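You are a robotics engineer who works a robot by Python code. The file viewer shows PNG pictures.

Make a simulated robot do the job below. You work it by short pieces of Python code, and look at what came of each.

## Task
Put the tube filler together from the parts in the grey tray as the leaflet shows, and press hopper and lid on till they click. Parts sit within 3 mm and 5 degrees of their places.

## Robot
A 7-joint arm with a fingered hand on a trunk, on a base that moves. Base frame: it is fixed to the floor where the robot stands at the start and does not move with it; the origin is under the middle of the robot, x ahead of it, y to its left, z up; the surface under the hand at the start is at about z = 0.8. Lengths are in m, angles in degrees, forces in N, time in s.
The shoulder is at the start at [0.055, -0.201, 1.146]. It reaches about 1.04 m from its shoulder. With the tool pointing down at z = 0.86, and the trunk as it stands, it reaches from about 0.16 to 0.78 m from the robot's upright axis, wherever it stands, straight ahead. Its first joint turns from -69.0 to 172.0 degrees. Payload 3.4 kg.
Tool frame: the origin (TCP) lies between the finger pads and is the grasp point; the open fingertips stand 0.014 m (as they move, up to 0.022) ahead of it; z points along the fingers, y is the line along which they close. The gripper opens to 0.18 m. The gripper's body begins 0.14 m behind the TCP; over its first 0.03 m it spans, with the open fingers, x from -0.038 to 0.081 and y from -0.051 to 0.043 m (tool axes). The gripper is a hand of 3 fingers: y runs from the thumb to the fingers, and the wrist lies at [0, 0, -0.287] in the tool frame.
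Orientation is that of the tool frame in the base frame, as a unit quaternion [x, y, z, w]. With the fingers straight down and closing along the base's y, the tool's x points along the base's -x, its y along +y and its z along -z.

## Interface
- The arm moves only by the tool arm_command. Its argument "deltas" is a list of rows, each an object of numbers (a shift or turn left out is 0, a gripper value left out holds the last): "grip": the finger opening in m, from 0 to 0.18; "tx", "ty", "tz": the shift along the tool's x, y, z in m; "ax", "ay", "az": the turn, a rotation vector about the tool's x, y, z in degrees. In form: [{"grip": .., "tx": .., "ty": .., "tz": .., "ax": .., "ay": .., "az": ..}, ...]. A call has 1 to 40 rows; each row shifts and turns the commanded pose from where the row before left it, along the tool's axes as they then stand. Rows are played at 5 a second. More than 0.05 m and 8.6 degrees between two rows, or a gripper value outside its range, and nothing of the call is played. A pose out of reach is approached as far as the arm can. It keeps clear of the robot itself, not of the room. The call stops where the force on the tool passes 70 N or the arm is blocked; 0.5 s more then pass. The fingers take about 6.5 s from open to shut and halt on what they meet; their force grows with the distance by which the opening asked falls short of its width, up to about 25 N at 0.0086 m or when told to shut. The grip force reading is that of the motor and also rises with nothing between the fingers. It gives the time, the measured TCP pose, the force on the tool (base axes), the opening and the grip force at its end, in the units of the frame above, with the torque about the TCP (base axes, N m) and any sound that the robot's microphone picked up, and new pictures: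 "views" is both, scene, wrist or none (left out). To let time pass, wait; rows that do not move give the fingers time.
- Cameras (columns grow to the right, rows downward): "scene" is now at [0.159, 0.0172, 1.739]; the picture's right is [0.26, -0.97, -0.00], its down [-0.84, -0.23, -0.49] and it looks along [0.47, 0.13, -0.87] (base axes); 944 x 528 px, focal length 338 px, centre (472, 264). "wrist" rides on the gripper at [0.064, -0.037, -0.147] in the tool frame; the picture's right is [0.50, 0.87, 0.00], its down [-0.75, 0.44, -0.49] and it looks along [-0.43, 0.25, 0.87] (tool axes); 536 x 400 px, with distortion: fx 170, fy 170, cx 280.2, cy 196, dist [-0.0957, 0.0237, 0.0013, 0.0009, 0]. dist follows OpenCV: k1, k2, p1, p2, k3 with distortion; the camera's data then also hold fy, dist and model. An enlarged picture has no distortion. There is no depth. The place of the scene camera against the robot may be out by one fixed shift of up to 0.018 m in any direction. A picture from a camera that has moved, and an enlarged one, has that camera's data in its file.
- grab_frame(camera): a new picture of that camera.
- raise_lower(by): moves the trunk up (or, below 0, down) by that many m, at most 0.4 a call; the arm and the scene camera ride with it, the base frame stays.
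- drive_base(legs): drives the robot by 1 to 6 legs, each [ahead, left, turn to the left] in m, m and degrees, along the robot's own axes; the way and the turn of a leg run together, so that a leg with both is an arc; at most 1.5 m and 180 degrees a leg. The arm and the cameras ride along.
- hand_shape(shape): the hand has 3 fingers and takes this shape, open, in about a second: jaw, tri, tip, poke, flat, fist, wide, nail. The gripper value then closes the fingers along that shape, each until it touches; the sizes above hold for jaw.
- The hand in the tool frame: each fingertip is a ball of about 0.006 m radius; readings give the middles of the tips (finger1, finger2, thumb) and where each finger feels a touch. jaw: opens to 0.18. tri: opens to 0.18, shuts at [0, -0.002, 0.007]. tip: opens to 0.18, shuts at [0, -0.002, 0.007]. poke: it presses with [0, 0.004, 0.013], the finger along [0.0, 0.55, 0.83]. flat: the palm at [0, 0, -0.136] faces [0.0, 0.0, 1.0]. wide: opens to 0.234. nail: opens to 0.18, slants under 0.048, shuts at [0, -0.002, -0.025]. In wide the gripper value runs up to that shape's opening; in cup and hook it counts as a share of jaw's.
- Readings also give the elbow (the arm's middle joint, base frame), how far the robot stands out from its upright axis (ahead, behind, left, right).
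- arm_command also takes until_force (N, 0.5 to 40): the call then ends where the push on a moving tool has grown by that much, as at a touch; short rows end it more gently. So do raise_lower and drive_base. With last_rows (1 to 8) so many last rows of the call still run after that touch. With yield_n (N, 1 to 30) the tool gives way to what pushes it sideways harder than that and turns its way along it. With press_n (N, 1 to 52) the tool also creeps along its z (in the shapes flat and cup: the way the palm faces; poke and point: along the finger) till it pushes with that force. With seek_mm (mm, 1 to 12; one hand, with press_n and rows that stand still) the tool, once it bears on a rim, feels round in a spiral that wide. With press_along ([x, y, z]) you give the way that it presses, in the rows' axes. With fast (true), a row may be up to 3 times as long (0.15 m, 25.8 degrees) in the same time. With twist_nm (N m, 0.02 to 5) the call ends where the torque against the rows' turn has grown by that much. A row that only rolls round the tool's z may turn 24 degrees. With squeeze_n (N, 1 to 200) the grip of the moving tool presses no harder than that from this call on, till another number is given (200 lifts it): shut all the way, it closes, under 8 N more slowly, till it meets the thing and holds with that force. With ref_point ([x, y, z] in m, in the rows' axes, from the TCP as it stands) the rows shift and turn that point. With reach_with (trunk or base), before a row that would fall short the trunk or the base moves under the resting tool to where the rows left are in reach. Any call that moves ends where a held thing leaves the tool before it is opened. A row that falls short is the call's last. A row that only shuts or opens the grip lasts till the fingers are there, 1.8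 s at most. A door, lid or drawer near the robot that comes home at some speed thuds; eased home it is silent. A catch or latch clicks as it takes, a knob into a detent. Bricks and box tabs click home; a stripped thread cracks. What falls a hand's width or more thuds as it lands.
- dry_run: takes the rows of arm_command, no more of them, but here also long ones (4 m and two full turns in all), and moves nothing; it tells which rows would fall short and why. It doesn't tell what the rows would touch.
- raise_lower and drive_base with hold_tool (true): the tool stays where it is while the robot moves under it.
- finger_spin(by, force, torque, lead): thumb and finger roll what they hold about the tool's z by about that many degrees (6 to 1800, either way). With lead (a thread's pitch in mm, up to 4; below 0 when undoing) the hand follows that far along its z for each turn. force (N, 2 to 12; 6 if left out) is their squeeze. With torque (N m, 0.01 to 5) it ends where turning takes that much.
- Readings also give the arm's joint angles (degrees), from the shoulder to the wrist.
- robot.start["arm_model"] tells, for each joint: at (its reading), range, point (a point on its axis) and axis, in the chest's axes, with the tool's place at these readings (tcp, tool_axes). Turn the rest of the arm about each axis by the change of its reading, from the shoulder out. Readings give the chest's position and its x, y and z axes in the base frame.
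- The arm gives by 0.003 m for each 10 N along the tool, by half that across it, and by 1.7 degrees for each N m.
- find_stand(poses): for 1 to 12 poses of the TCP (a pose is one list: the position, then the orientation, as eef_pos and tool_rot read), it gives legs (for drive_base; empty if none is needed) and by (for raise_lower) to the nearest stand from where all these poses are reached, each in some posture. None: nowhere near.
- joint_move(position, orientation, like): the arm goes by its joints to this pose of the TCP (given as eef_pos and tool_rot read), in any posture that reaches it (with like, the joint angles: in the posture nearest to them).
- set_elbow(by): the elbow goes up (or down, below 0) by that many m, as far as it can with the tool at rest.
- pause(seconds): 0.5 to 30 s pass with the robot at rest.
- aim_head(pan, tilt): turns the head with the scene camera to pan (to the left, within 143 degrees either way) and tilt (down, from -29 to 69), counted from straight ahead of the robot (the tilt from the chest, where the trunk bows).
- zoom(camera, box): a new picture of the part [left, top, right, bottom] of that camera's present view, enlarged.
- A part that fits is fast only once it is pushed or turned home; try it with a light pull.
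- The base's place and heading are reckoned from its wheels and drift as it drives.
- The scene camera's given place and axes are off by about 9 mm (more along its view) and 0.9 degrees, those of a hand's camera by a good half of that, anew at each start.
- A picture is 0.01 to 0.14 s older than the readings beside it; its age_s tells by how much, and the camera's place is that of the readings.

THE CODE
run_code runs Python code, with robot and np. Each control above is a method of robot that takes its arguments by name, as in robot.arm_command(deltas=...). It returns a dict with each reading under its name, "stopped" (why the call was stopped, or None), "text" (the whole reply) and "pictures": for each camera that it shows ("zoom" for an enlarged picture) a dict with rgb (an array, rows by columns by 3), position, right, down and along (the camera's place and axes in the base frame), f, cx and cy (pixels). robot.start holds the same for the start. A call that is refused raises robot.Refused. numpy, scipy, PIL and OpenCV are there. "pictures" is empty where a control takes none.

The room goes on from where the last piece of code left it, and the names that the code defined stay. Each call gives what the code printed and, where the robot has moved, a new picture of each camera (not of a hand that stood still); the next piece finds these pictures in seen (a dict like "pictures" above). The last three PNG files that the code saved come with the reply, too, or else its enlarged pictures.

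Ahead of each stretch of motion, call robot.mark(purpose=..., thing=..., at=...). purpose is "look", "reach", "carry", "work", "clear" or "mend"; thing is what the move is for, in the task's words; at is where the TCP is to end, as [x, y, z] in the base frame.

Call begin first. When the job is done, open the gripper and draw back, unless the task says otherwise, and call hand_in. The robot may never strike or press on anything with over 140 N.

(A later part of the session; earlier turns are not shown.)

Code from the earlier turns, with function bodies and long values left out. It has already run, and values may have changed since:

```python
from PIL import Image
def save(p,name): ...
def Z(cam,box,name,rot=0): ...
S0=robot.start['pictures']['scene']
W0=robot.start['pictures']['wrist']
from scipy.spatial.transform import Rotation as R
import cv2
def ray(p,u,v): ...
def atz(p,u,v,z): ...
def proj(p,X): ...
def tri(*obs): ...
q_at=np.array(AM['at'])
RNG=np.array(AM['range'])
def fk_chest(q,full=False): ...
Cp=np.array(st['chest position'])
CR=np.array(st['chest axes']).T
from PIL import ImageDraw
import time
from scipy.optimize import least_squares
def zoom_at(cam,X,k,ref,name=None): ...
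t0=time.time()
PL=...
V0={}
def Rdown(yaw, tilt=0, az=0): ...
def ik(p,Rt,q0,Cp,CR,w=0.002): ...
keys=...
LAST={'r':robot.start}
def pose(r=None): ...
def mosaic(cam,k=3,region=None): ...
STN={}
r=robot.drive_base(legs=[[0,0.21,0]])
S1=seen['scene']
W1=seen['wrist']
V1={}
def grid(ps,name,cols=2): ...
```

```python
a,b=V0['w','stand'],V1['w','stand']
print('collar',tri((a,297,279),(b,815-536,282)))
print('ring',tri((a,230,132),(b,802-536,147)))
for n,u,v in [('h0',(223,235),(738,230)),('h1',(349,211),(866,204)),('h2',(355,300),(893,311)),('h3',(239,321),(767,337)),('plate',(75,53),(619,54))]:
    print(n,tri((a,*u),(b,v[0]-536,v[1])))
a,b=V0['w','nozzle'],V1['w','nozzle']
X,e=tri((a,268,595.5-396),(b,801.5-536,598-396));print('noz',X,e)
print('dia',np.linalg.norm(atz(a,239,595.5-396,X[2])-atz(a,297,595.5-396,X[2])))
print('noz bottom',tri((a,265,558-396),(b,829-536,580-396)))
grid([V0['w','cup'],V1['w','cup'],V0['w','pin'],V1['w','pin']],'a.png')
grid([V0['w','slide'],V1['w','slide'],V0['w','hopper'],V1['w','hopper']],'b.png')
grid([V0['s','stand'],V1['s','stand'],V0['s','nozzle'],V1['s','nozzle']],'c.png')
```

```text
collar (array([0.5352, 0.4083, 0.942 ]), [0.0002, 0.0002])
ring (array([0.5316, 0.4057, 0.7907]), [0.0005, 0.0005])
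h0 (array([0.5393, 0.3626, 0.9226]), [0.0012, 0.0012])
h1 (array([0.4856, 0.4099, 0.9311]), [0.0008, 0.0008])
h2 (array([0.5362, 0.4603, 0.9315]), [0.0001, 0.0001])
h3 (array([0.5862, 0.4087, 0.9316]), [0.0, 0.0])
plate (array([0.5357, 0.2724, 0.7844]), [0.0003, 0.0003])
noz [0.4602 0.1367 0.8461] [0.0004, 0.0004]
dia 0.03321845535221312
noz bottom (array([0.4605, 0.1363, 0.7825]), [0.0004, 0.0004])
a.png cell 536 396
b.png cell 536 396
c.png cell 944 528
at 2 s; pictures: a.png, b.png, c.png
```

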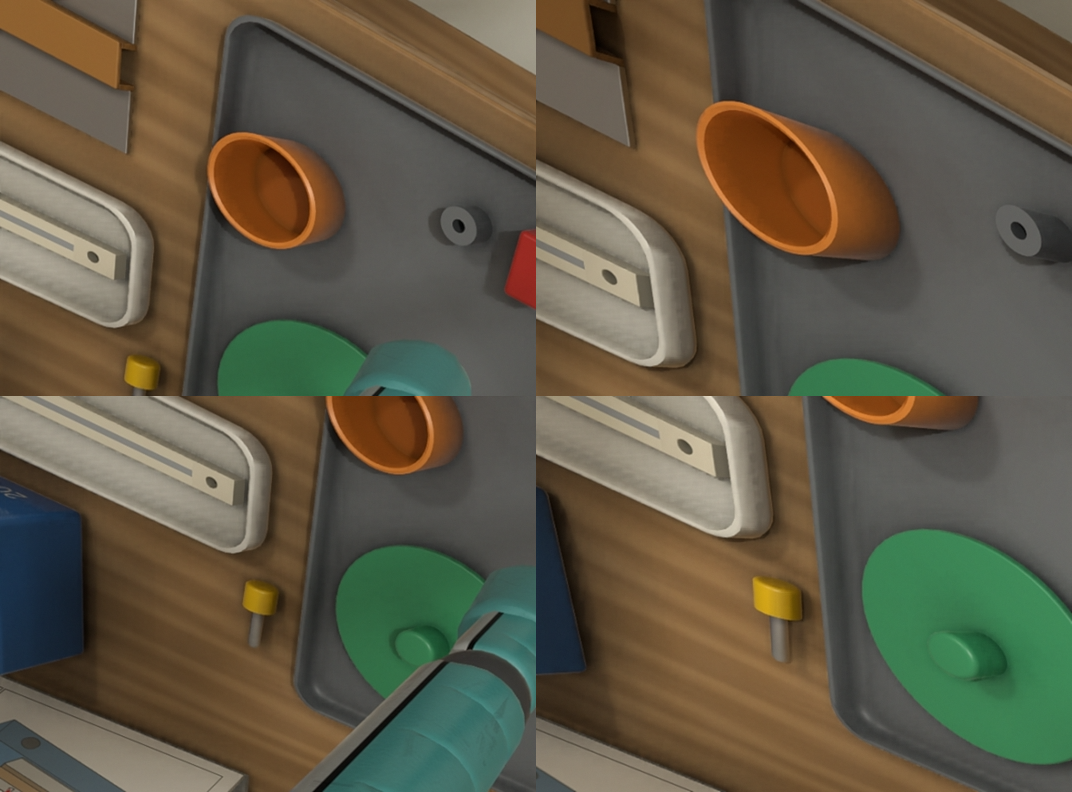

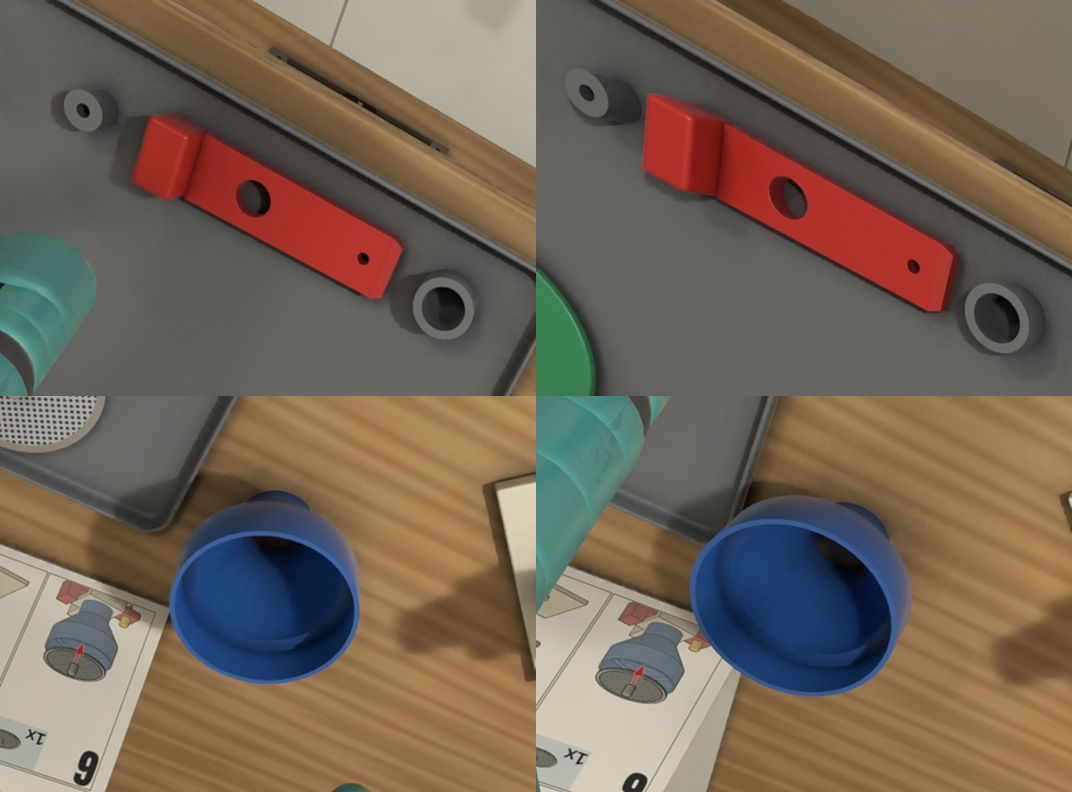

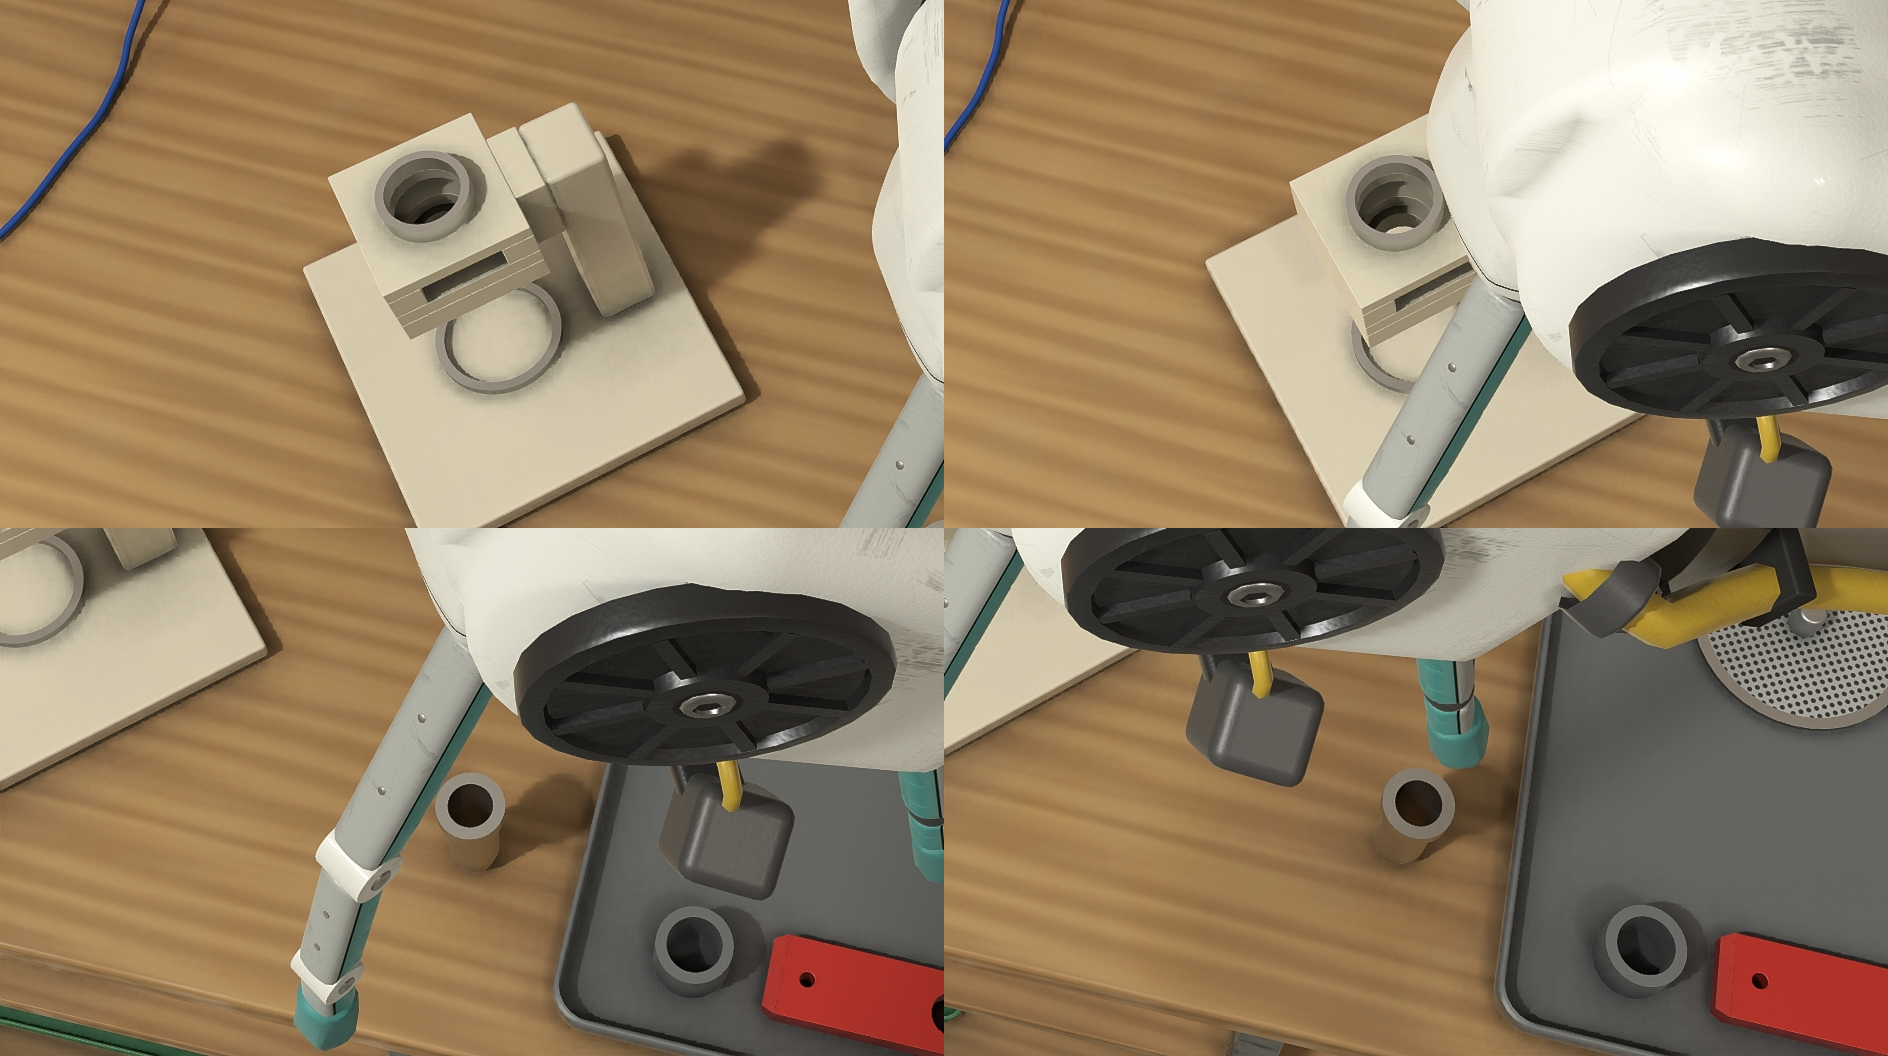

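```python
from scipy.spatial.transform import Slerp
from scipy.interpolate import CubicSpline
GR={'g':0.18}
def rows_from(poses,p0=None,R0=None,grips=None):
    if p0 is None: p0,R0=pose()
    rows=[]
    for i,(p,Rm) in enumerate(poses):
        t=R0.T@(np.array(p)-p0); a=np.degrees(R.from_matrix(R0.T@Rm).as_rotvec())
        row=dict(tx=float(t[0]),ty=float(t[1]),tz=float(t[2]),ax=float(a[0]),ay=float(a[1]),az=float(a[2]))
        if grips is not None and grips[i] is not None: row['grip']=float(grips[i])
        rows.append(row); p0,R0=np.array(p,float),Rm
    return rows
def plan(wps,v=0.035,w=7.0,blend=0.03,start=None,ease=2,vend=None):
    # wps: list of (pos,R); corners rounded; speed eased at both ends
    p0,R0=start or pose()
    P=[p0]+[np.array(x[0],float) for x in wps]; Rs=[R0]+[x[1] for x in wps]
    L=[max(np.linalg.norm(P[i+1]-P[i])/v,np.degrees(R.from_matrix(Rs[i].T@Rs[i+1]).magnitude())/w,1e-3) for i in range(len(wps))]
    T=np.r_[0,np.cumsum(L)]; sl=Slerp(T,R.from_matrix(np.array(Rs))); P=np.array(P)
    lin=lambda t:np.array([np.interp(t,T,P[:,k]) for k in range(3)])
    def pos(t):
        for i in range(1,len(T)-1):
            h=min(blend/v,L[i-1]/2,L[i]/2)
            if abs(t-T[i])<h:
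                s=(t-T[i]+h)/(2*h); return (1-s)**2*lin(T[i]-h)+2*s*(1-s)*P[i]+s*s*lin(T[i]+h)
        return lin(t)
    n=1
    while True:
        sp=np.array([min(1,(i+1)/(ease+1),(n-i)/(ease+1)) for i in range(n)])
        if sp.sum()>=T[-1]: break
        n+=1
    ts=np.clip(np.cumsum(sp)/sp.sum()*T[-1],0,T[-1])
    return [(pos(t),sl(t).as_matrix()) for t in ts]
def brief(r):
    print('stopped:',r['stopped'],'| t',r['time'],'pos',r['eef_pos'],'q',r['tool_rot'],'F',r['ft_force'],'M',r['wrist_torque'],'gap',r['finger_gap'],'ff',r['finger_force'])
    print('  tips',r['fingertips'],'j',r['joint angles'])
    known=('time','eef_pos','tool_rot','ft_force','wrist_torque','finger_gap','finger_force','shape','fingertips','joint angles','elbow','trunk travel','robot x','stands out','chest','head pan')
    for l in r['text'].split('\n'):
        if l.strip() and not l.startswith(known): print('  >',l)
LOG=[]
def cmd(rows,**kw):
    r=robot.arm_command(deltas=rows,**kw); LAST['r']=r; LOG.append(r); brief(r); return r
def go(wps,grip=None,v=0.035,w=7.0,blend=0.03,ease=2,dry=False,start=None,**kw):
    st_=start or pose()
    ps=plan(wps,v,w,blend,ease=ease,start=st_)
    gs=None
    if grip is not None:
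        gs=[grip(i,len(ps)) for i in range(len(ps))] if callable(grip) else [grip]*len(ps)
    rows=rows_from(ps,st_[0],st_[1],grips=gs)
    assert len(rows)<=40,len(rows)
    if dry: print(len(rows),robot.dry_run(deltas=rows)['text']); return
    r=cmd(rows,**kw); LAST['cmd']=(np.array(wps[-1][0],float),wps[-1][1])
    p,Rm=pose(); print('  err mm',((p-wps[-1][0])*1000).round(1),'deg',np.degrees(R.from_matrix(Rm@wps[-1][1].T).as_rotvec()).round(2))
    return r
go([([0.415,0.195,1.07],Rdown(50))],dry=True)
r=go([([0.415,0.195,1.07],Rdown(50))],grip=0.12,v=0.03,w=6)
```

```text
10 every row is in reach
fingertips at the last pose, as now bent (base frame): [[0.324, 0.166, 1.064], [0.431, 0.293, 1.064], [0.488, 0.137, 1.064]]
stopped: None | t 5.3 pos [0.4134, 0.1992, 1.0703] q [-0.423, 0.906, -0.003, -0.003] F [0.5, -1.0, 0.7] M [0.01, -0.04, 0.03] gap 0.1182 ff 0.0
  tips [[0.0567, 0.0329, 0.0064], [-0.057, 0.0331, 0.0072], [0.0, -0.0671, 0.0072]] j [117.3, 29.8, -73.2, 124.5, 120.5, -101.5, -39.7]
  > joints allow a turn about the tool's z of: [250.0, -130.0]
  err mm [-1.6  4.2  0.3] deg [-0.46  0.17  0.05]
at 5 s; pictures: scene, wrist
```

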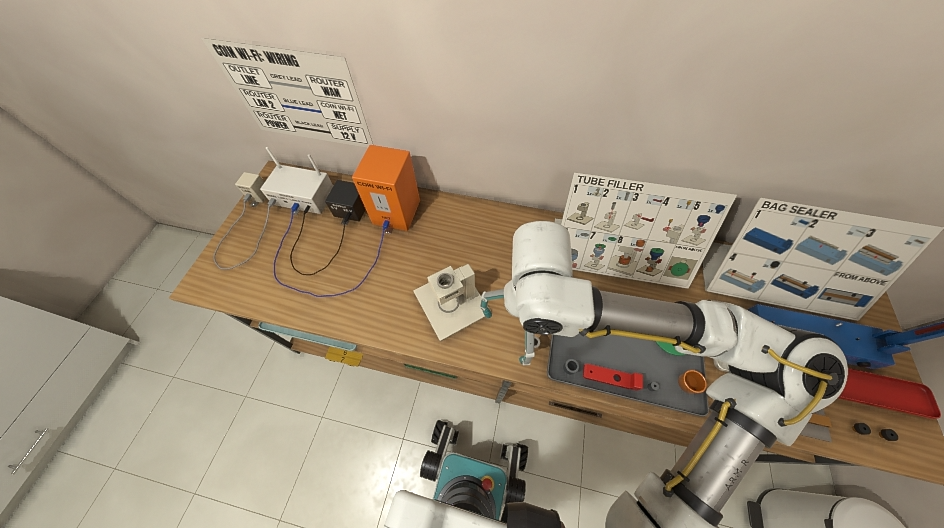

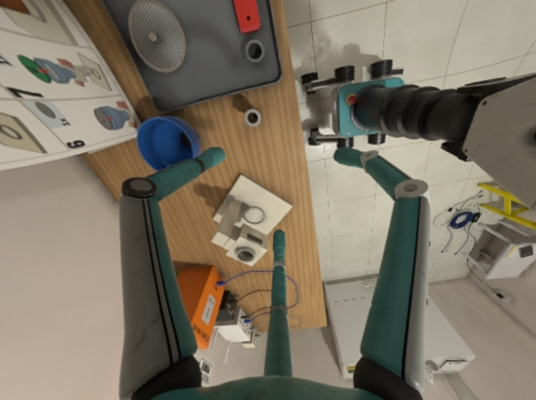

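```python
PL.update(stand=[0.533,0.407,0.87],nozzle=[0.46,0.137,0.82],cup=[0.47,-0.30,0.81],pin=[0.63,-0.36,0.79],hopper=[0.65,0.156,0.84])
def station(name,things,k=4,region=(0,0,536,340),scene=(),mos=True):
    w=robot.grab_frame(camera='wrist')['pictures']['wrist']; s=robot.grab_frame(camera='scene')['pictures']['scene']
    V={'w':w,'s':s,'pose':pose(),'r':LAST['r']}
    if mos: STN['w'+name]=dict(cam='wrist',tiles=mosaic('wrist',k,region),pose=pose())
    for n,kk in things: V['w',n]=zoom_at('wrist',np.array(PL[n]),kk,w)
    for n in scene: V['s',n]=zoom_at('scene',np.array(PL[n]),6,s)
    return V
V2=station('2',[('stand',4.5),('nozzle',6),('hopper',5),('sieve',4.5)],scene=['stand','nozzle','slide','cup'])
STN['s2']=dict(cam='scene',tiles=mosaic('scene',4,(230,140,938,404)),pose=pose())
leaf=Z('scene',[595,220,725,293],'a.png')
grid([V2['w','stand'],V2['w','nozzle'],V2['w','hopper'],V2['w','sieve']],'b.png')
grid([V2['s','stand'],V2['s','cup']],'c.png',1)
```

```text
b.png cell 536 396
c.png cell 944 528
at 5 s; pictures: a.png, b.png, c.png
```

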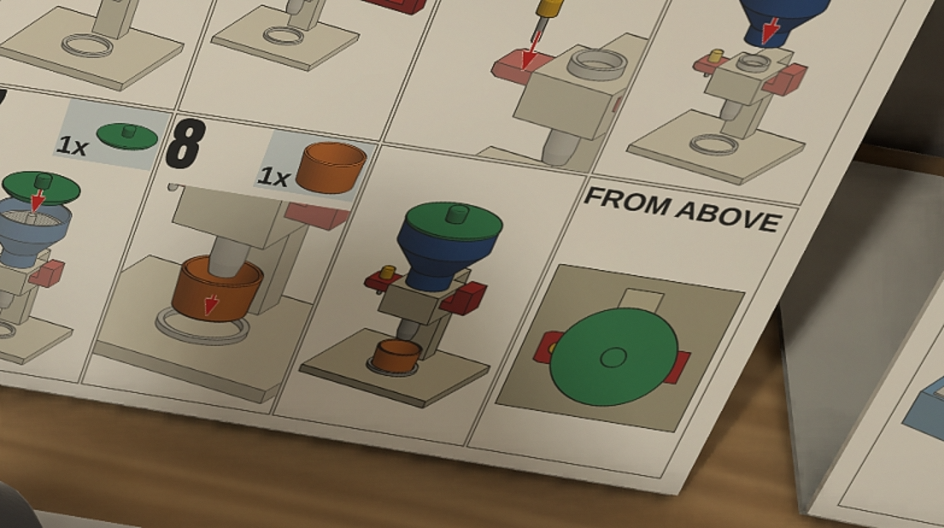

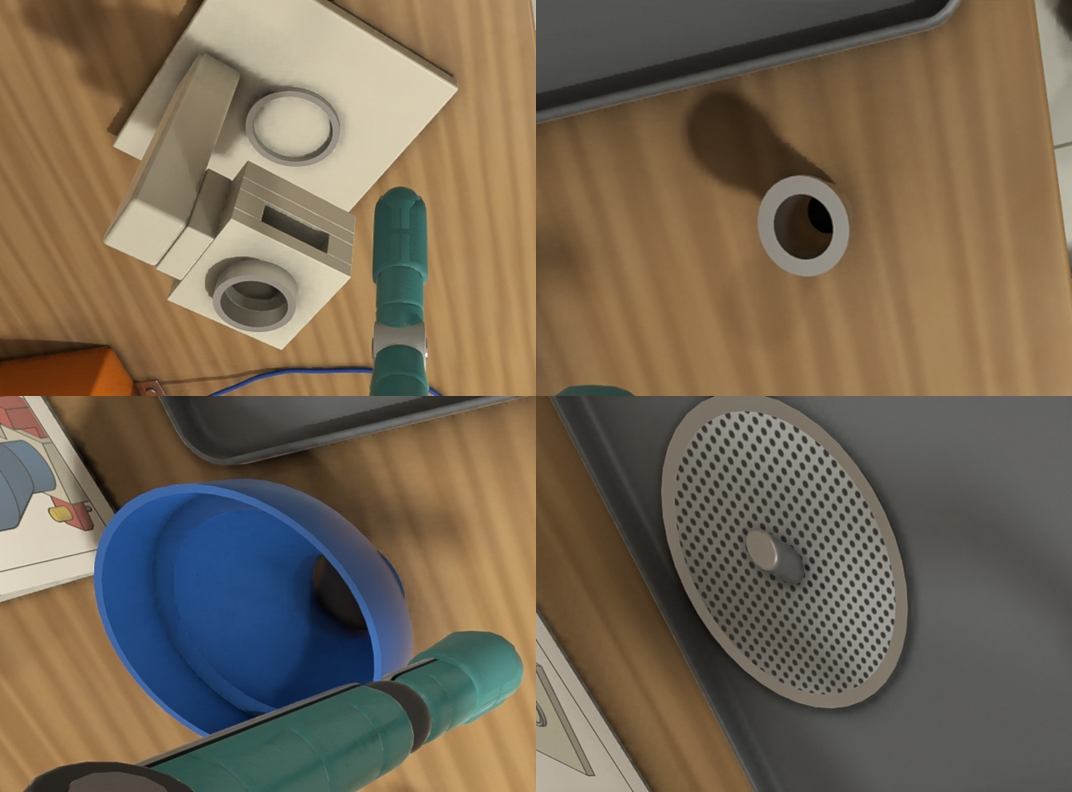

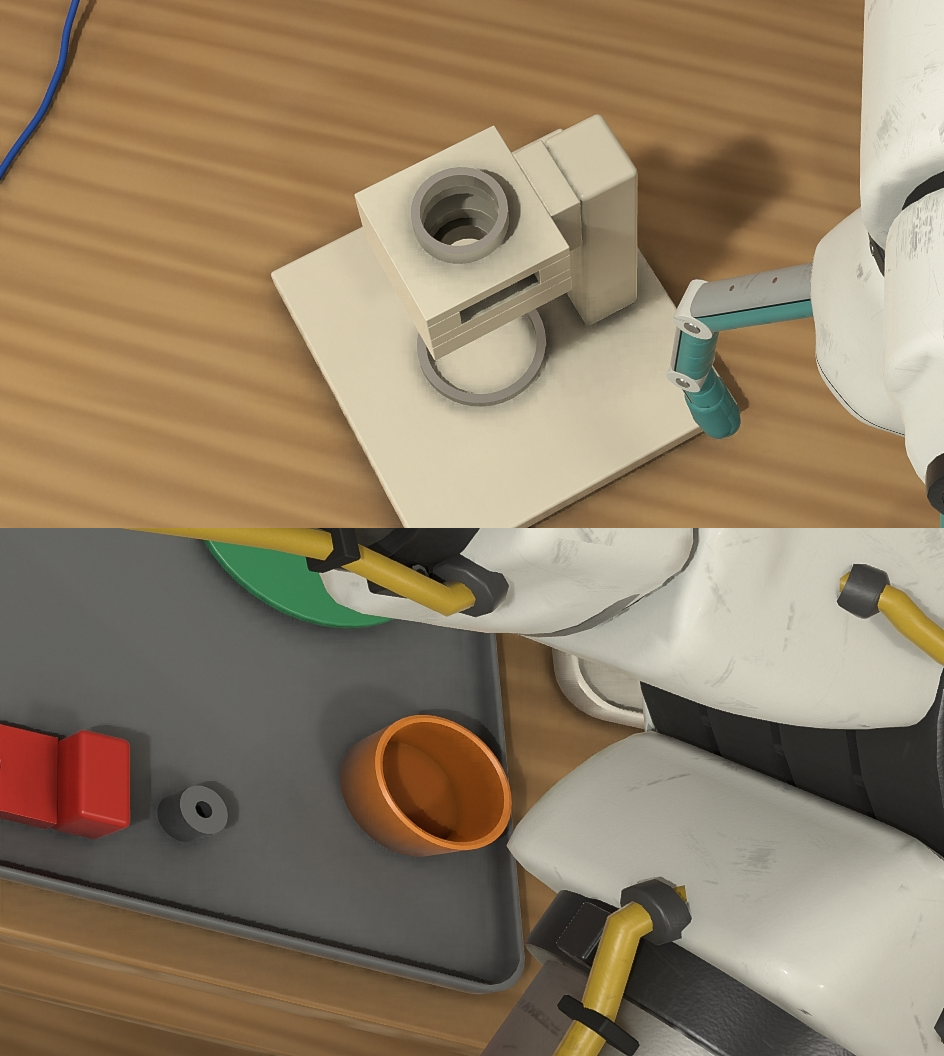

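```python
r=go([([0.46,0.137,0.905],Rdown(90))],grip=0.06,v=0.03,w=6)
V3=station('3',[('stand',4),('nozzle',4),('hopper',4)],scene=['stand','nozzle','slide','hopper'])
grid([V3['w','stand'],V3['w','nozzle'],V3['w','hopper']],'b.png')
```

```text
stopped: None | t 7.6 pos [0.462, 0.1383, 0.9047] q [-0.706, 0.708, 0.003, 0.003] F [0.6, 0.0, -0.6] M [-0.02, -0.03, -0.04] gap 0.0606 ff 0.1
  tips [[0.0328, 0.0183, 0.0066], [-0.0319, 0.0185, 0.0064], [-0.0001, -0.0361, 0.0071]] j [96.4, 40.8, -80.9, 131.6, 95.6, -96.5, -88.7]
  > joints allow a turn about the tool's z of: [260.0, -80.0]
  err mm [ 2.   1.3 -0.3] deg [ 0.49 -0.   -0.16]
b.png cell 536 396
at 8 s; pictures: scene, wrist, b.png
```

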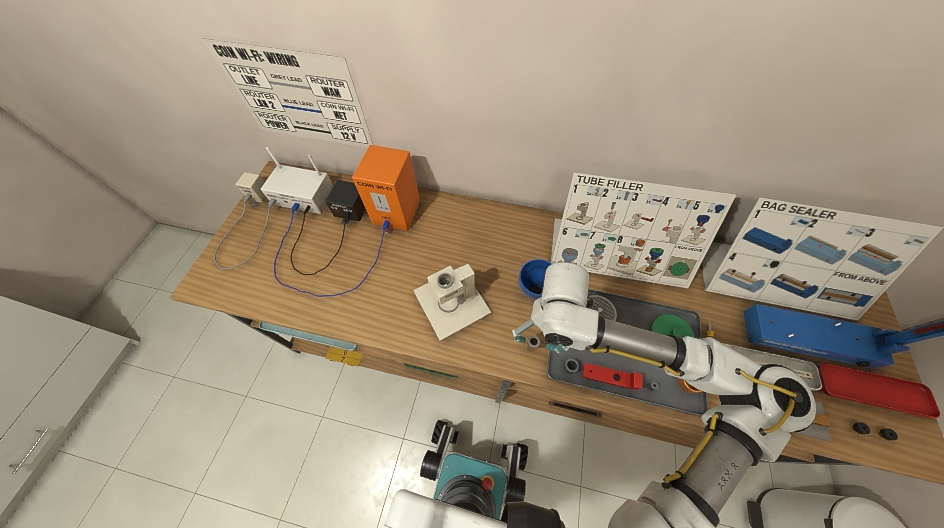

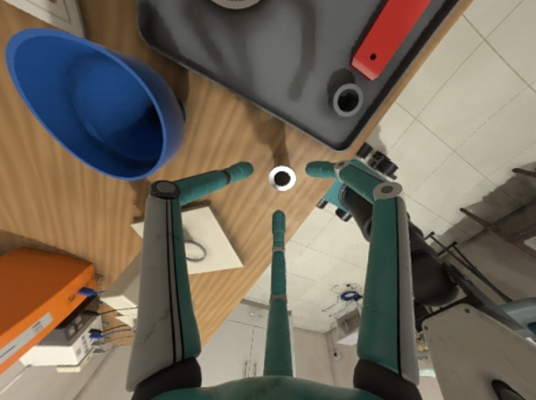

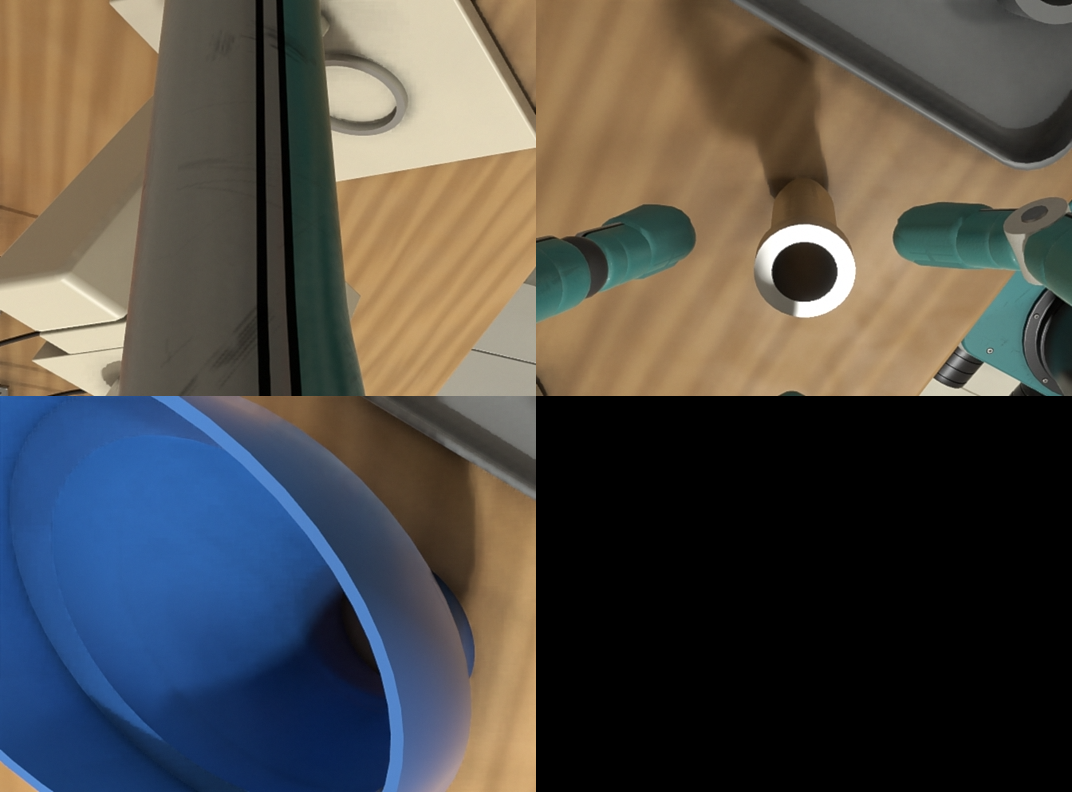

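```python
STN['s3']=dict(cam='scene',tiles=mosaic('scene',5,(380,165,760,425)),pose=pose())
def camR(p): return np.array([p['right'],p['down'],p['along']],float).T
def orthoR(M):
    U,_,Vt=np.linalg.svd(M); return U@Vt
def ortho(tiles,O,U,Vv,nu,nv):
    g=np.stack(np.meshgrid(np.arange(nu),np.arange(nv)),-1).reshape(-1,2)
    X=O+g[:,:1]*U+g[:,1:]*Vv
    out=np.zeros((nv,nu,3),np.uint8); best=np.zeros((nv,nu))
    for p in tiles:
        c=(X-p['position'])@camR(p); z=np.maximum(c[:,2],1e-6)
        u=(p['cx']+p['f']*c[:,0]/z).reshape(nv,nu); v=(p['cy']+p['f']*c[:,1]/z).reshape(nv,nu)
        H,Wd=p['rgb'].shape[:2]; m=np.minimum(np.minimum(u,Wd-1-u),np.minimum(v,H-1-v))+1e-3
        sel=m>best
        if sel.any():
            im=cv2.remap(p['rgb'],np.clip(u-PIXO,-1e4,1e4).astype(np.float32),np.clip(v-PIXO,-1e4,1e4).astype(np.float32),cv2.INTER_LINEAR,borderMode=cv2.BORDER_REPLICATE); out[sel]=im[sel]; best[sel]=m[sel]
    return out
PIXO=0.5
for k,s in STN.items():
    P=np.array([t['position'] for t in s['tiles']]); A=np.array([t['along'] for t in s['tiles']])
    p,Rm=s['pose']; print(k,len(P),P.mean(0),P.std(0),A.std(0),Rm.T@(P[0]-p) if s['cam']=='wrist' else '')
O=np.array([0.85,0.62,0.78]);U=np.array([0,-0.0007,0]);Vv=np.array([-0.0007,0,0])
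ORT={k:ortho(s['tiles'],O,U,Vv,1600,720) for k,s in STN.items()}
grid([cv2.resize(ORT[k],None,fx=.5,fy=.5,interpolation=cv2.INTER_AREA) for k in ORT],'a.png')
print(list(ORT))
```

```text
w0 9 [0.2941 0.02   1.3788] [0. 0. 0.] [0. 0. 0.] [ 0.0646 -0.0371 -0.1462]
s0 6 [0.159  0.0172 1.739 ] [0. 0. 0.] [0. 0. 0.] 
w1 9 [0.2951 0.2305 1.3796] [0. 0. 0.] [0. 0. 0.] [ 0.0631 -0.0359 -0.1468]
s1 6 [0.159  0.2299 1.739 ] [0. 0. 0.] [0. 0. 0.] 
w2 16 [0.4019 0.1268 1.2177] [0. 0. 0.] [0. 0. 0.] [ 0.0641 -0.0381 -0.1468]
s2 6 [0.1598 0.2295 1.7384] [0. 0. 0.] [0. 0. 0.] 
w3 16 [0.4998 0.0718 1.0514] [0. 0. 0.] [0. 0. 0.] [ 0.0651 -0.038  -0.1473]
s3 6 [0.1588 0.2285 1.7398] [0. 0. 0.] [0. 0. 0.] 
a.png cell 800 360
['w0', 's0', 'w1', 's1', 'w2', 's2', 'w3', 's3']
at 8 s; pictures: a.png
```

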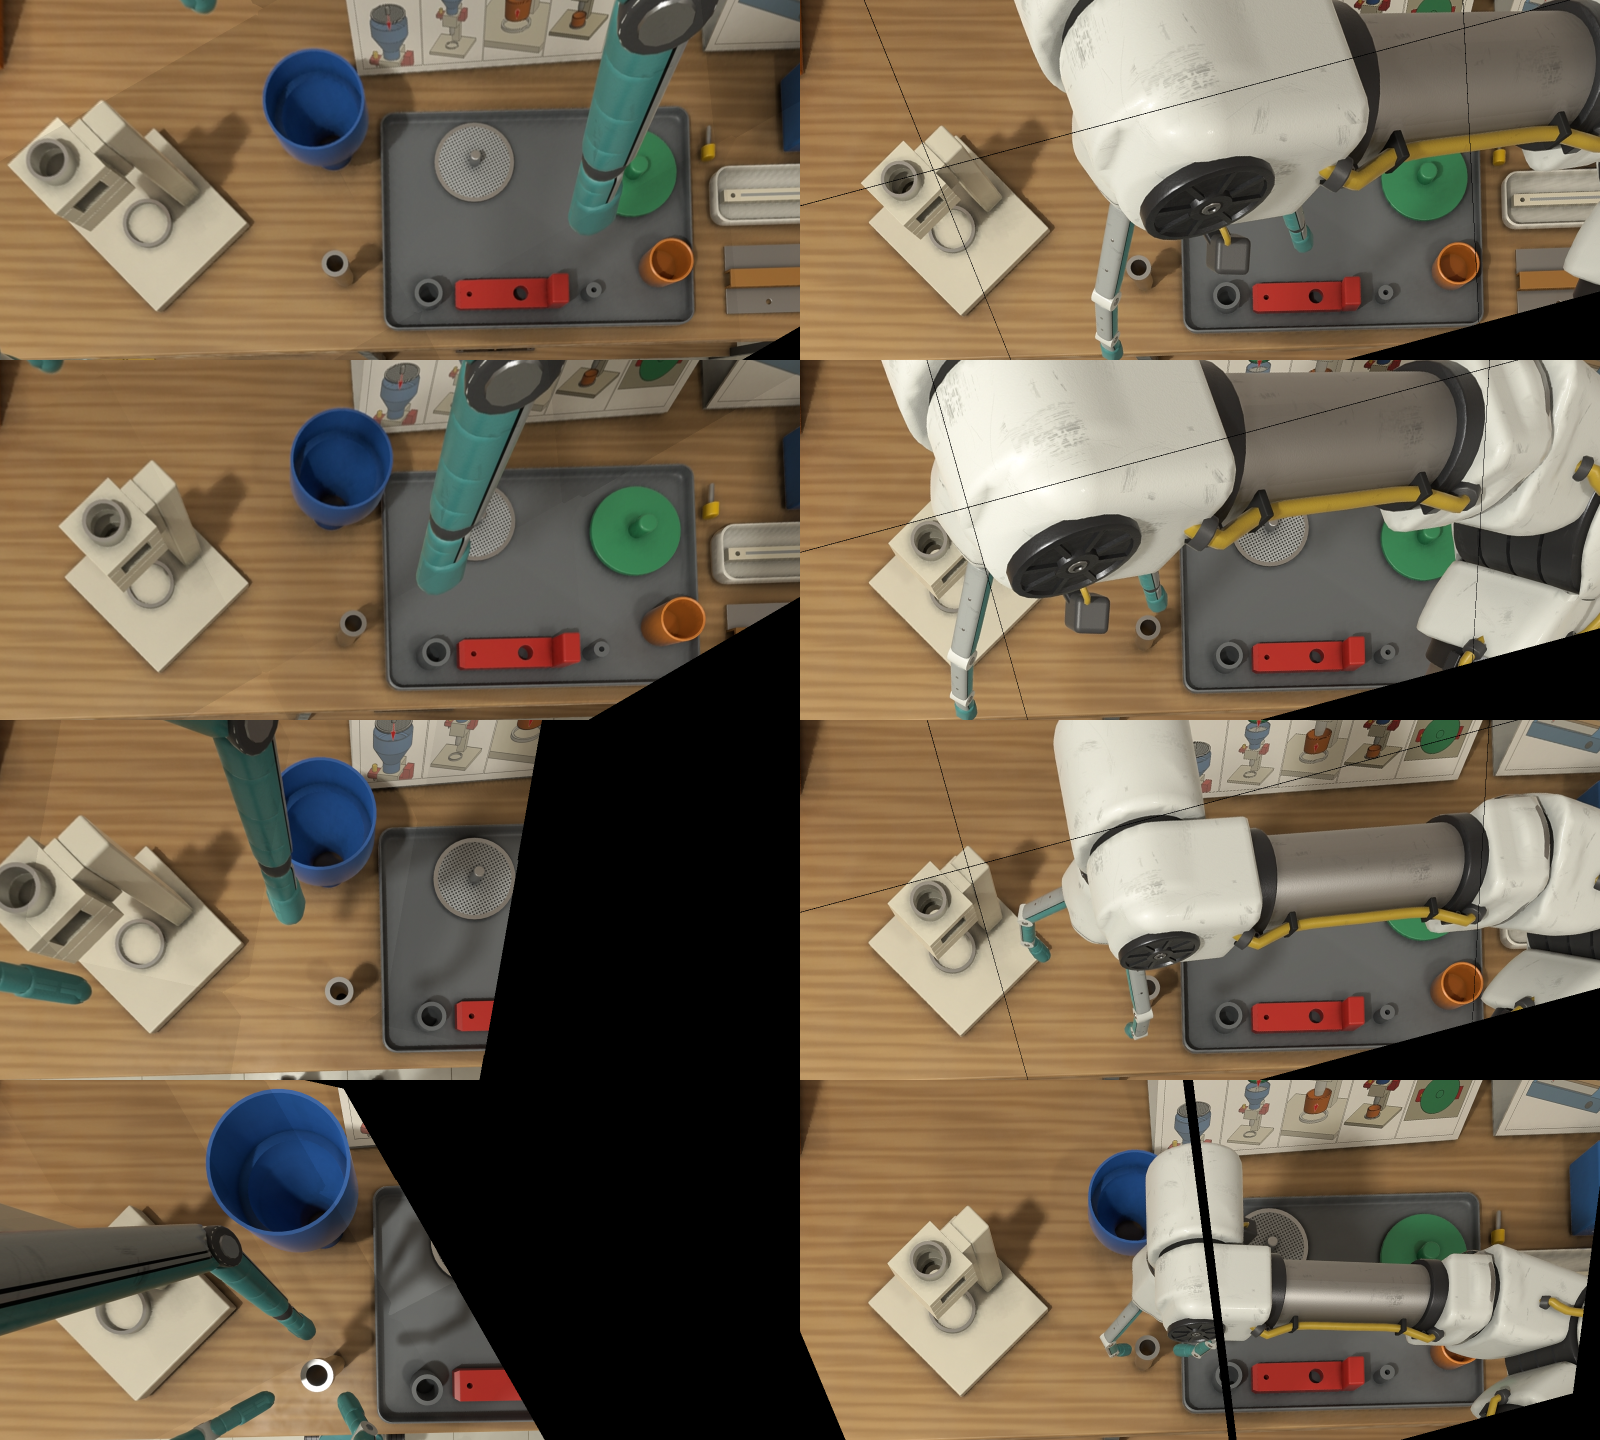

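```python
O=np.array([0.95,0.95,0.78]);U=np.array([0,-0.0007,0]);Vv=np.array([-0.0007,0,0])
sift=cv2.SIFT_create(contrastThreshold=0.012,edgeThreshold=8)
def feats(k):
    im=ortho(STN[k]['tiles'],O,U,Vv,2300,900); g=cv2.cvtColor(im,cv2.COLOR_RGB2GRAY)
    m=cv2.erode((im.max(2)>0).astype(np.uint8),np.ones((15,15),np.uint8))
    kp,de=sift.detectAndCompute(g,m)
    de=np.sqrt(de/de.sum(1,keepdims=True))
    uv=np.array([x.pt for x in kp])-0.25; X=O+uv[:,:1]*U+uv[:,1:]*Vv
    p=STN[k]['tiles'][0]; d=(X-p['position'])@camR(p); d/=np.linalg.norm(d,axis=1)[:,None]
    STN[k].update(d=d,de=de,ang=np.array([x.angle for x in kp]),size=np.array([x.size for x in kp]),C=np.array(p['position']),R=orthoR(camR(p)),uv=uv)
for k in STN: feats(k); print(k,len(STN[k]['d']))
def tri_rays(rs):
    A=np.zeros((3,3));b=np.zeros(3)
    for o,d in rs: M=np.eye(3)-np.outer(d,d); A+=M;b+=M@o
    A[2,2]+=1e-5;b[2]+=0.8e-5
    X=np.linalg.solve(A,b); return X,max(np.linalg.norm(np.cross(X-o,d)) for o,d in rs)
bf=cv2.BFMatcher()
MT={}
def match(a,b):
    A,B=STN[a],STN[b]; out=[]
    for m,n in bf.knnMatch(A['de'],B['de'],k=2):
        i,j=m.queryIdx,m.trainIdx
        if m.distance<0.75*n.distance and abs((A['ang'][i]-B['ang'][j]+180)%360-180)<20 and A['size'][i]<25:
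            X,e=tri_rays([(A['C'],A['R']@A['d'][i]),(B['C'],B['R']@B['d'][j])])
            if e<0.01 and 0.7<X[2]<1.0: out.append((i,j))
    MT[a,b]=out
import itertools
for a,b in itertools.combinations(STN,2):
    if a[0]=='s' and b[0]=='s' and '0' not in a: continue
    match(a,b)
print({k:len(v) for k,v in MT.items()})
```

```text
w0 5692
s0 4095
w1 3338
s1 5250
w2 4171
s2 3831
w3 823
s3 2976
{('w0', 's0'): 115, ('w0', 'w1'): 308, ('w0', 's1'): 113, ('w0', 'w2'): 144, ('w0', 's2'): 137, ('w0', 'w3'): 22, ('w0', 's3'): 116, ('s0', 'w1'): 114, ('s0', 's1'): 282, ('s0', 'w2'): 55, ('s0', 's2'): 262, ('s0', 'w3'): 24, ('s0', 's3'): 171, ('w1', 's1'): 116, ('w1', 'w2'): 87, ('w1', 's2'): 110, ('w1', 'w3'): 10, ('w1', 's3'): 98, ('s1', 'w2'): 44, ('s1', 'w3'): 11, ('w2', 's2'): 41, ('w2', 'w3'): 40, ('w2', 's3'): 70, ('s2', 'w3'): 14, ('w3', 's3'): 12}
at 8 s; pictures: none, as the robot has not moved
```

```python
TC=np.array([0.064,-0.037,-0.147]); RC=orthoR(np.array([[0.5,0.866,0],[-0.754,0.4353,-0.492],[-0.426,0.246,0.8706]]).T)
print(np.mean([STN[k]['pose'][1].T@STN[k]['R'] for k in STN if k[0]=='w'],0).T)
def tracks():
    par={}
    def f(x):
        par.setdefault(x,x)
        while par[x]!=x: par[x]=par[par[x]]; x=par[x]
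        return x
    for (a,b),ms in MT.items():
        for i,j in ms: par[f((a,i))]=f((b,j))
    G={}
    for x in list(par): G.setdefault(f(x),[]).append(x)
    return [[(k,STN[k]['d'][i]) for k,i in g] for g in G.values() if len({k for k,i in g})==len(g)]
def rv(a): return R.from_rotvec(a).as_matrix()
def meas_tool(s):
    # two independent readings of the tool pose: direct and through the camera data
    p,Rm=s['pose']; R2=s['R']@RC.T; p2=s['C']-R2@TC
    return (p+p2)/2,orthoR(Rm+R2)
def cams(x,names):
    out={}
    Rb=rv([0,0,x[14]]); tb=np.array([x[12],x[13],0])
    for n,k in enumerate(names):
        s=STN[k]; e=x[15+6*n:21+6*n]
        if s['cam']=='wrist':
            p,Rm=meas_tool(s); p=p+e[:3]; Rm=rv(e[3:])@Rm
            C=p+Rm@(TC+x[0:3]); Rc=Rm@RC@rv(x[3:6])
        else:
            C=s['C']+e[:3]+x[6:9]; Rc=rv(e[3:])@s['R']@rv(x[9:12])
        if k[1:]=='0': C=Rb@C+tb; Rc=Rb@Rc
        out[k]=(C,Rc)
    return out
def BA(TR,extra=None,x0=None,verbose=True):
    names=list(STN); idx={k:i for i,k in enumerate(names)}
    sig=np.r_[[.004]*3,[.008]*3,[.015]*3,[.015]*3,[.006,.006,.008],np.tile([.0005]*3+[.002]*3,len(names))]
    x=np.zeros(len(sig))
    if x0 is not None: x[:len(x0)]=x0
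    for thr in (None,0.006,0.003,0.002):
        ti=np.array([t for t,T in enumerate(TR) for _ in T]); ci=np.array([idx[k] for T in TR for k,_ in T]); D=np.array([d for T in TR for _,d in T])
        def geo(x):
            cm=cams(x,names); C=np.array([cm[k][0] for k in names])[ci]; Rr=np.array([cm[k][1] for k in names])[ci]
            d=np.einsum('nij,nj->ni',Rr,D); w=1/((C[:,2]-0.8)/np.maximum(-d[:,2],.2))**2
            M=(np.eye(3)-d[:,:,None]*d[:,None,:])*w[:,None,None]
            A=np.zeros((len(TR),3,3));b=np.zeros((len(TR),3)); np.add.at(A,ti,M); np.add.at(b,ti,np.einsum('nij,nj->ni',M,C))
            A[:,2,2]+=1e-4;b[:,2]+=.8e-4
            X=np.linalg.solve(A,b[:,:,None])[:,:,0]; v=X[ti]-C; v/=np.linalg.norm(v,axis=1)[:,None]
            return X,v-d
        if thr:
            X,e=geo(x); en=np.linalg.norm(e,axis=1); bad=set(ti[en>thr]); TR=[T for t,T in enumerate(TR) if t not in bad]
            ti=np.array([t for t,T in enumerate(TR) for _ in T]); ci=np.array([idx[k] for T in TR for k,_ in T]); D=np.array([d for T in TR for _,d in T])
        def f(y):
            x=y*sig; X,e=geo(x); e=e/0.0007; n2=(e**2).sum(1)+1e-12; e=e*np.sqrt(2*np.log1p(n2/2)/n2)[:,None]
            return np.r_[e.ravel(),y,extra(x,names) if extra else []]
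        s=least_squares(f,x/sig,max_nfev=25); x=s.x*sig
    X,e=geo(x); cov=np.linalg.inv(s.jac.T@s.jac); sd=np.sqrt(np.diag(cov))*sig
    if verbose:
        print('tracks',len(TR),'rms',np.sqrt((e**2).sum(1).mean()),{k:int((ci==idx[k]).sum()) for k in names})
        print('wrist t',x[:3]*1e3,sd[:3]*1e3,'r',np.degrees(x[3:6]),np.degrees(sd[3:6])); print('scene t',x[6:9]*1e3,sd[6:9]*1e3,'r',np.degrees(x[9:12])); print('base0',x[12:15])
        for n,k in enumerate(names): print(' ',k,(x[15+6*n:18+6*n]*1e3).round(1),np.degrees(x[18+6*n:21+6*n]).round(2))
    return x,cams(x,names),X,TR
def same_scene(x,names):
    cm=cams(x,names); out=[]
    for k in names:
        if k[0]=='s' and k not in('s0','s1'):
            out+=list((cm[k][0]-cm['s1'][0])/0.0003)+list(R.from_matrix(cm[k][1]@cm['s1'][1].T).as_rotvec()/0.0005)
    return out
t0=time.time();XB,CM,XP,TRK=BA(tracks(),same_scene);print(time.time()-t0)
print(np.histogram(XP[:,2],bins=np.arange(0.76,0.82,0.002)))
```

```text
[[ 0.5002  0.8659 -0.0006]
 [-0.7536  0.435  -0.4929]
 [-0.4265  0.2469  0.8701]]
tracks 1126 rms 0.0004293172692711719 {'w0': 535, 's0': 511, 'w1': 433, 's1': 403, 'w2': 244, 's2': 390, 'w3': 37, 's3': 288}
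wrist t [ 3.9839 -1.0853  1.9045] [0.965  1.2548 3.8045] r [-0.6843  0.0938 -0.1793] [0.1049 0.1967 0.3085]
scene t [11.5244  1.1614  8.8818] [1.8455 2.1866 3.9833] r [-0.3221 -0.0524  0.1013]
base0 [0.0001 0.0053 0.0025]
  w0 [-0.1  0.5  0.2] [-0.05 -0.   -0.03]
  s0 [ 0.1 -0.5  0. ] [ 0.02  0.01 -0.06]
  w1 [-0.2 -0.4 -0.2] [ 0.04  0.   -0.02]
  s1 [ 0.1 -0.2  0.1] [0.02 0.01 0.05]
  w2 [ 0.5  0.  -0.2] [ 0.08  0.06 -0.01]
  s2 [-0.2 -0.   0.2] [ 0.   -0.01  0.01]
  w3 [-0.3 -0.1  0.1] [ 0.02 -0.07  0.07]
  s3 [ 0.1  0.7 -0.4] [-0.03 -0.01 -0.01]
15.258788108825684
(array([ 0,  0,  1,  0,  1,  1,  3,  1,  1,  0,  0,  2,  2,  4,  4, 10, 18, 42, 71, 47, 37, 21, 69, 26, 12, 27, 21, 13, 13]), array([0.76 , 0.762, 0.764, 0.766, 0.768, 0.77 , 0.772, 0.774, 0.776, 0.778, 0.78 , 0.782, 0.784, 0.786, 0.788, 0.79 , 0.792, 0.794, 0.796, 0.798, 0.8  ,
       0.802, 0.804, 0.806, 0.808, 0.81 , 0.812, 0.814, 0.816, 0.818]))
at 8 s; pictures: none, as the robot has not moved
```

```python
RC=orthoR(np.array([[0.5,0.866,0],[-0.754,0.4353,-0.492],[-0.426,0.246,0.8706]]).T)
def setcam(p,C,Rc):
    q=dict(p); q['position']=C; q['right'],q['down'],q['along']=Rc[:,0],Rc[:,1],Rc[:,2]; return q
def cp(p,k): return setcam(p,*CM[k])
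def toolpose(V):
    return meas_tool(dict(pose=V['pose'],R=orthoR(camR(V['w'])),C=np.array(V['w']['position'])))
def wcam(p,tp): return setcam(p,tp[0]+tp[1]@(TC+XB[:3]),tp[1]@RC@rv(XB[3:6]))
def intool(p): return wcam(p,(np.zeros(3),np.eye(3)))
from scipy.ndimage import map_coordinates,gaussian_filter
def circ(c,r,n=90,a0=0,a1=360,Rm=np.eye(3)):
    a=np.radians(np.linspace(a0,a1,n,endpoint=(a1-a0<360))); return np.array(c)+r*np.stack([np.cos(a),np.sin(a),0*a],1)@Rm.T
def seg(a,b,n=20,m=0.1): return np.array(a)+np.linspace(m,1-m,n)[:,None]*(np.array(b)-np.array(a))
def edges(p,X,w,thr=3.0):
    uv=proj(p,X); t=np.gradient(uv,axis=0); t/=np.linalg.norm(t,axis=1)[:,None]+1e-9; n=np.stack([-t[:,1],t[:,0]],1)
    if '_g' not in p: p['_g']=gaussian_filter(p['rgb'].astype(float),(0.9,0.9,0))
    s=np.arange(-w-1,w+1.01,0.25); P=uv[:,None]+s[None,:,None]*n[:,None]
    I=np.stack([map_coordinates(p['_g'][:,:,c],[P[:,:,1]-PIXO,P[:,:,0]-PIXO],order=3,mode='nearest') for c in range(3)],-1)
    G=np.linalg.norm(np.gradient(I,0.25,axis=1),axis=2)
    lm=np.zeros_like(G,bool); lm[:,1:-1]=(G[:,1:-1]>=G[:,:-2])&(G[:,1:-1]>=G[:,2:])
    Sx=G*lm*np.exp(-0.5*(s/(w*0.9))**2)[None]; j=Sx.argmax(1); ii=np.arange(len(uv)); E=P[ii,j]
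    H,Wd=p['rgb'].shape[:2]
    ok=(G[ii,j]>thr)&lm[ii,j]&(E[:,0]>2)&(E[:,0]<Wd-2)&(E[:,1]>2)&(E[:,1]<H-2)
    return E,n,ok
def fit(model,x0,ws=(6,3,2),prior=None,scale=None,quiet=False):
    # model(x)-> list of (picture, 3D points)
    x=np.array(x0,float); scale=np.array(scale if scale is not None else np.ones(len(x))*0.001)
    for w in ws:
        ob=[edges(p,X,w) for p,X in model(x)]; xb=x.copy()
        def f(y):
            x=xb+y*scale
            e=np.concatenate([((proj(p,X)-E)*n).sum(1)[ok] for (p,X),(E,n,ok) in zip(model(x),ob)])
            c=max(0.6,w/4); e=np.sign(e)*c*np.sqrt(np.log1p((e/c)**2))
            return np.r_[e,prior(x) if prior else []]
        s=least_squares(f,np.zeros(len(x))); x=xb+s.x*scale
    res=[((proj(p,X)-E)*n).sum(1)[ok] for (p,X),(E,n,ok) in zip(model(x),ob)]
    if not quiet: print('   med px',[round(float(np.median(np.abs(e))),1) if len(e) else None for e in res])
    return x
def draw(p,curves,color='red',up=1):
    im=Image.fromarray(p['rgb'])
    if up!=1: im=im.resize((im.width*up,im.height*up),Image.BICUBIC)
    d=ImageDraw.Draw(im)
    for X in curves:
        for u,v in proj(p,X)*up: d.point([(u,v)],fill=color) if up==1 else d.rectangle([u-1,v-1,u,v],fill=color)
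    return im
def show(ms,name,cols=2,up=1):
    ps=[];cs=[]
    for p,X in ms:
        for i,q in enumerate(ps):
            if q['rgb'] is p['rgb']: cs[i].append(X);break
        else: ps.append(p);cs.append([X])
    grid([draw(p,c,up=up) for p,c in zip(ps,cs)],name,cols)
nz=[cp(V0['w','nozzle'],'w0'),cp(V1['w','nozzle'],'w1'),cp(V2['w','nozzle'],'w2'),cp(V3['w','nozzle'],'w3'),cp(V0['s','nozzle'],'s0'),cp(V1['s','nozzle'],'s1')]
X,e=tri((nz[0],268,199.5),(nz[1],265.5,202),(nz[2],267.5,226),(nz[3],269,271));print(X,e)
m=lambda x:[(p,circ(x[:3],x[k])) for p in nz for k in (3,4)]
NOZ=fit(m,[*X,0.016,0.0105]);print('noz',NOZ); show(m(NOZ)[:8],'a.png')
print('noz bottom',tri((nz[0],265,558-396),(nz[1],829-536,580-396),(nz[3],803-536,203)))
sz=[cp(V0['w','stand'],'w0'),cp(V1['w','stand'],'w1'),cp(V2['w','stand'],'w2'),cp(V0['s','stand'],'s0'),cp(V2['s','stand'],'s2')]
X,e=tri((sz[0],297,279),(sz[1],279,282),(sz[2],253,303),(sz[4],459,210));print(X,e)
m=lambda x:[(p,circ(x[:3],x[k])) for p in sz for k in (3,4)]
COL=fit(m,[*X,0.021,0.0172],ws=(3,2));print('collar',COL); ms=m(COL)
X,e=tri((sz[0],230,132),(sz[1],266,147),(sz[2],293,128));print(X,e)
RING=fit(m,[*X,0.0325,0.0282],ws=(3,2));print('ring',RING); show(ms+m(RING),'b.png')
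```

```text
[0.4559 0.1419 0.8638] [0.0005, 0.0007, 0.0005, 0.0004]
   med px [0.2, 0.2, 0.3, 0.3, 0.5, 0.5, 1.8, 1.7, 0.7, 0.7, 0.2, 0.2]
noz [0.4561 0.1423 0.8651 0.0159 0.0103]
a.png cell 536 396
noz bottom (array([0.4567, 0.1416, 0.802 ]), [0.0006, 0.0004, 0.0006])
[0.5256 0.4032 0.9611] [0.001, 0.0008, 0.0007, 0.0007]
   med px [0.3, 0.2, 0.5, 0.5, 0.3, 0.4, 0.4, 0.5, 0.2, 0.2]
collar [0.5254 0.4032 0.9627 0.021  0.017 ]
[0.5234 0.4011 0.8156] [0.0003, 0.0006, 0.0008]
   med px [0.5, 0.3, 1.0, 0.4, 0.4, 0.5, 1.1, 0.7, 1.2, 0.7]
ring [0.5241 0.4022 0.8167 0.0323 0.0272]
b.png cell 944 528
at 8 s; pictures: a.png, b.png
```

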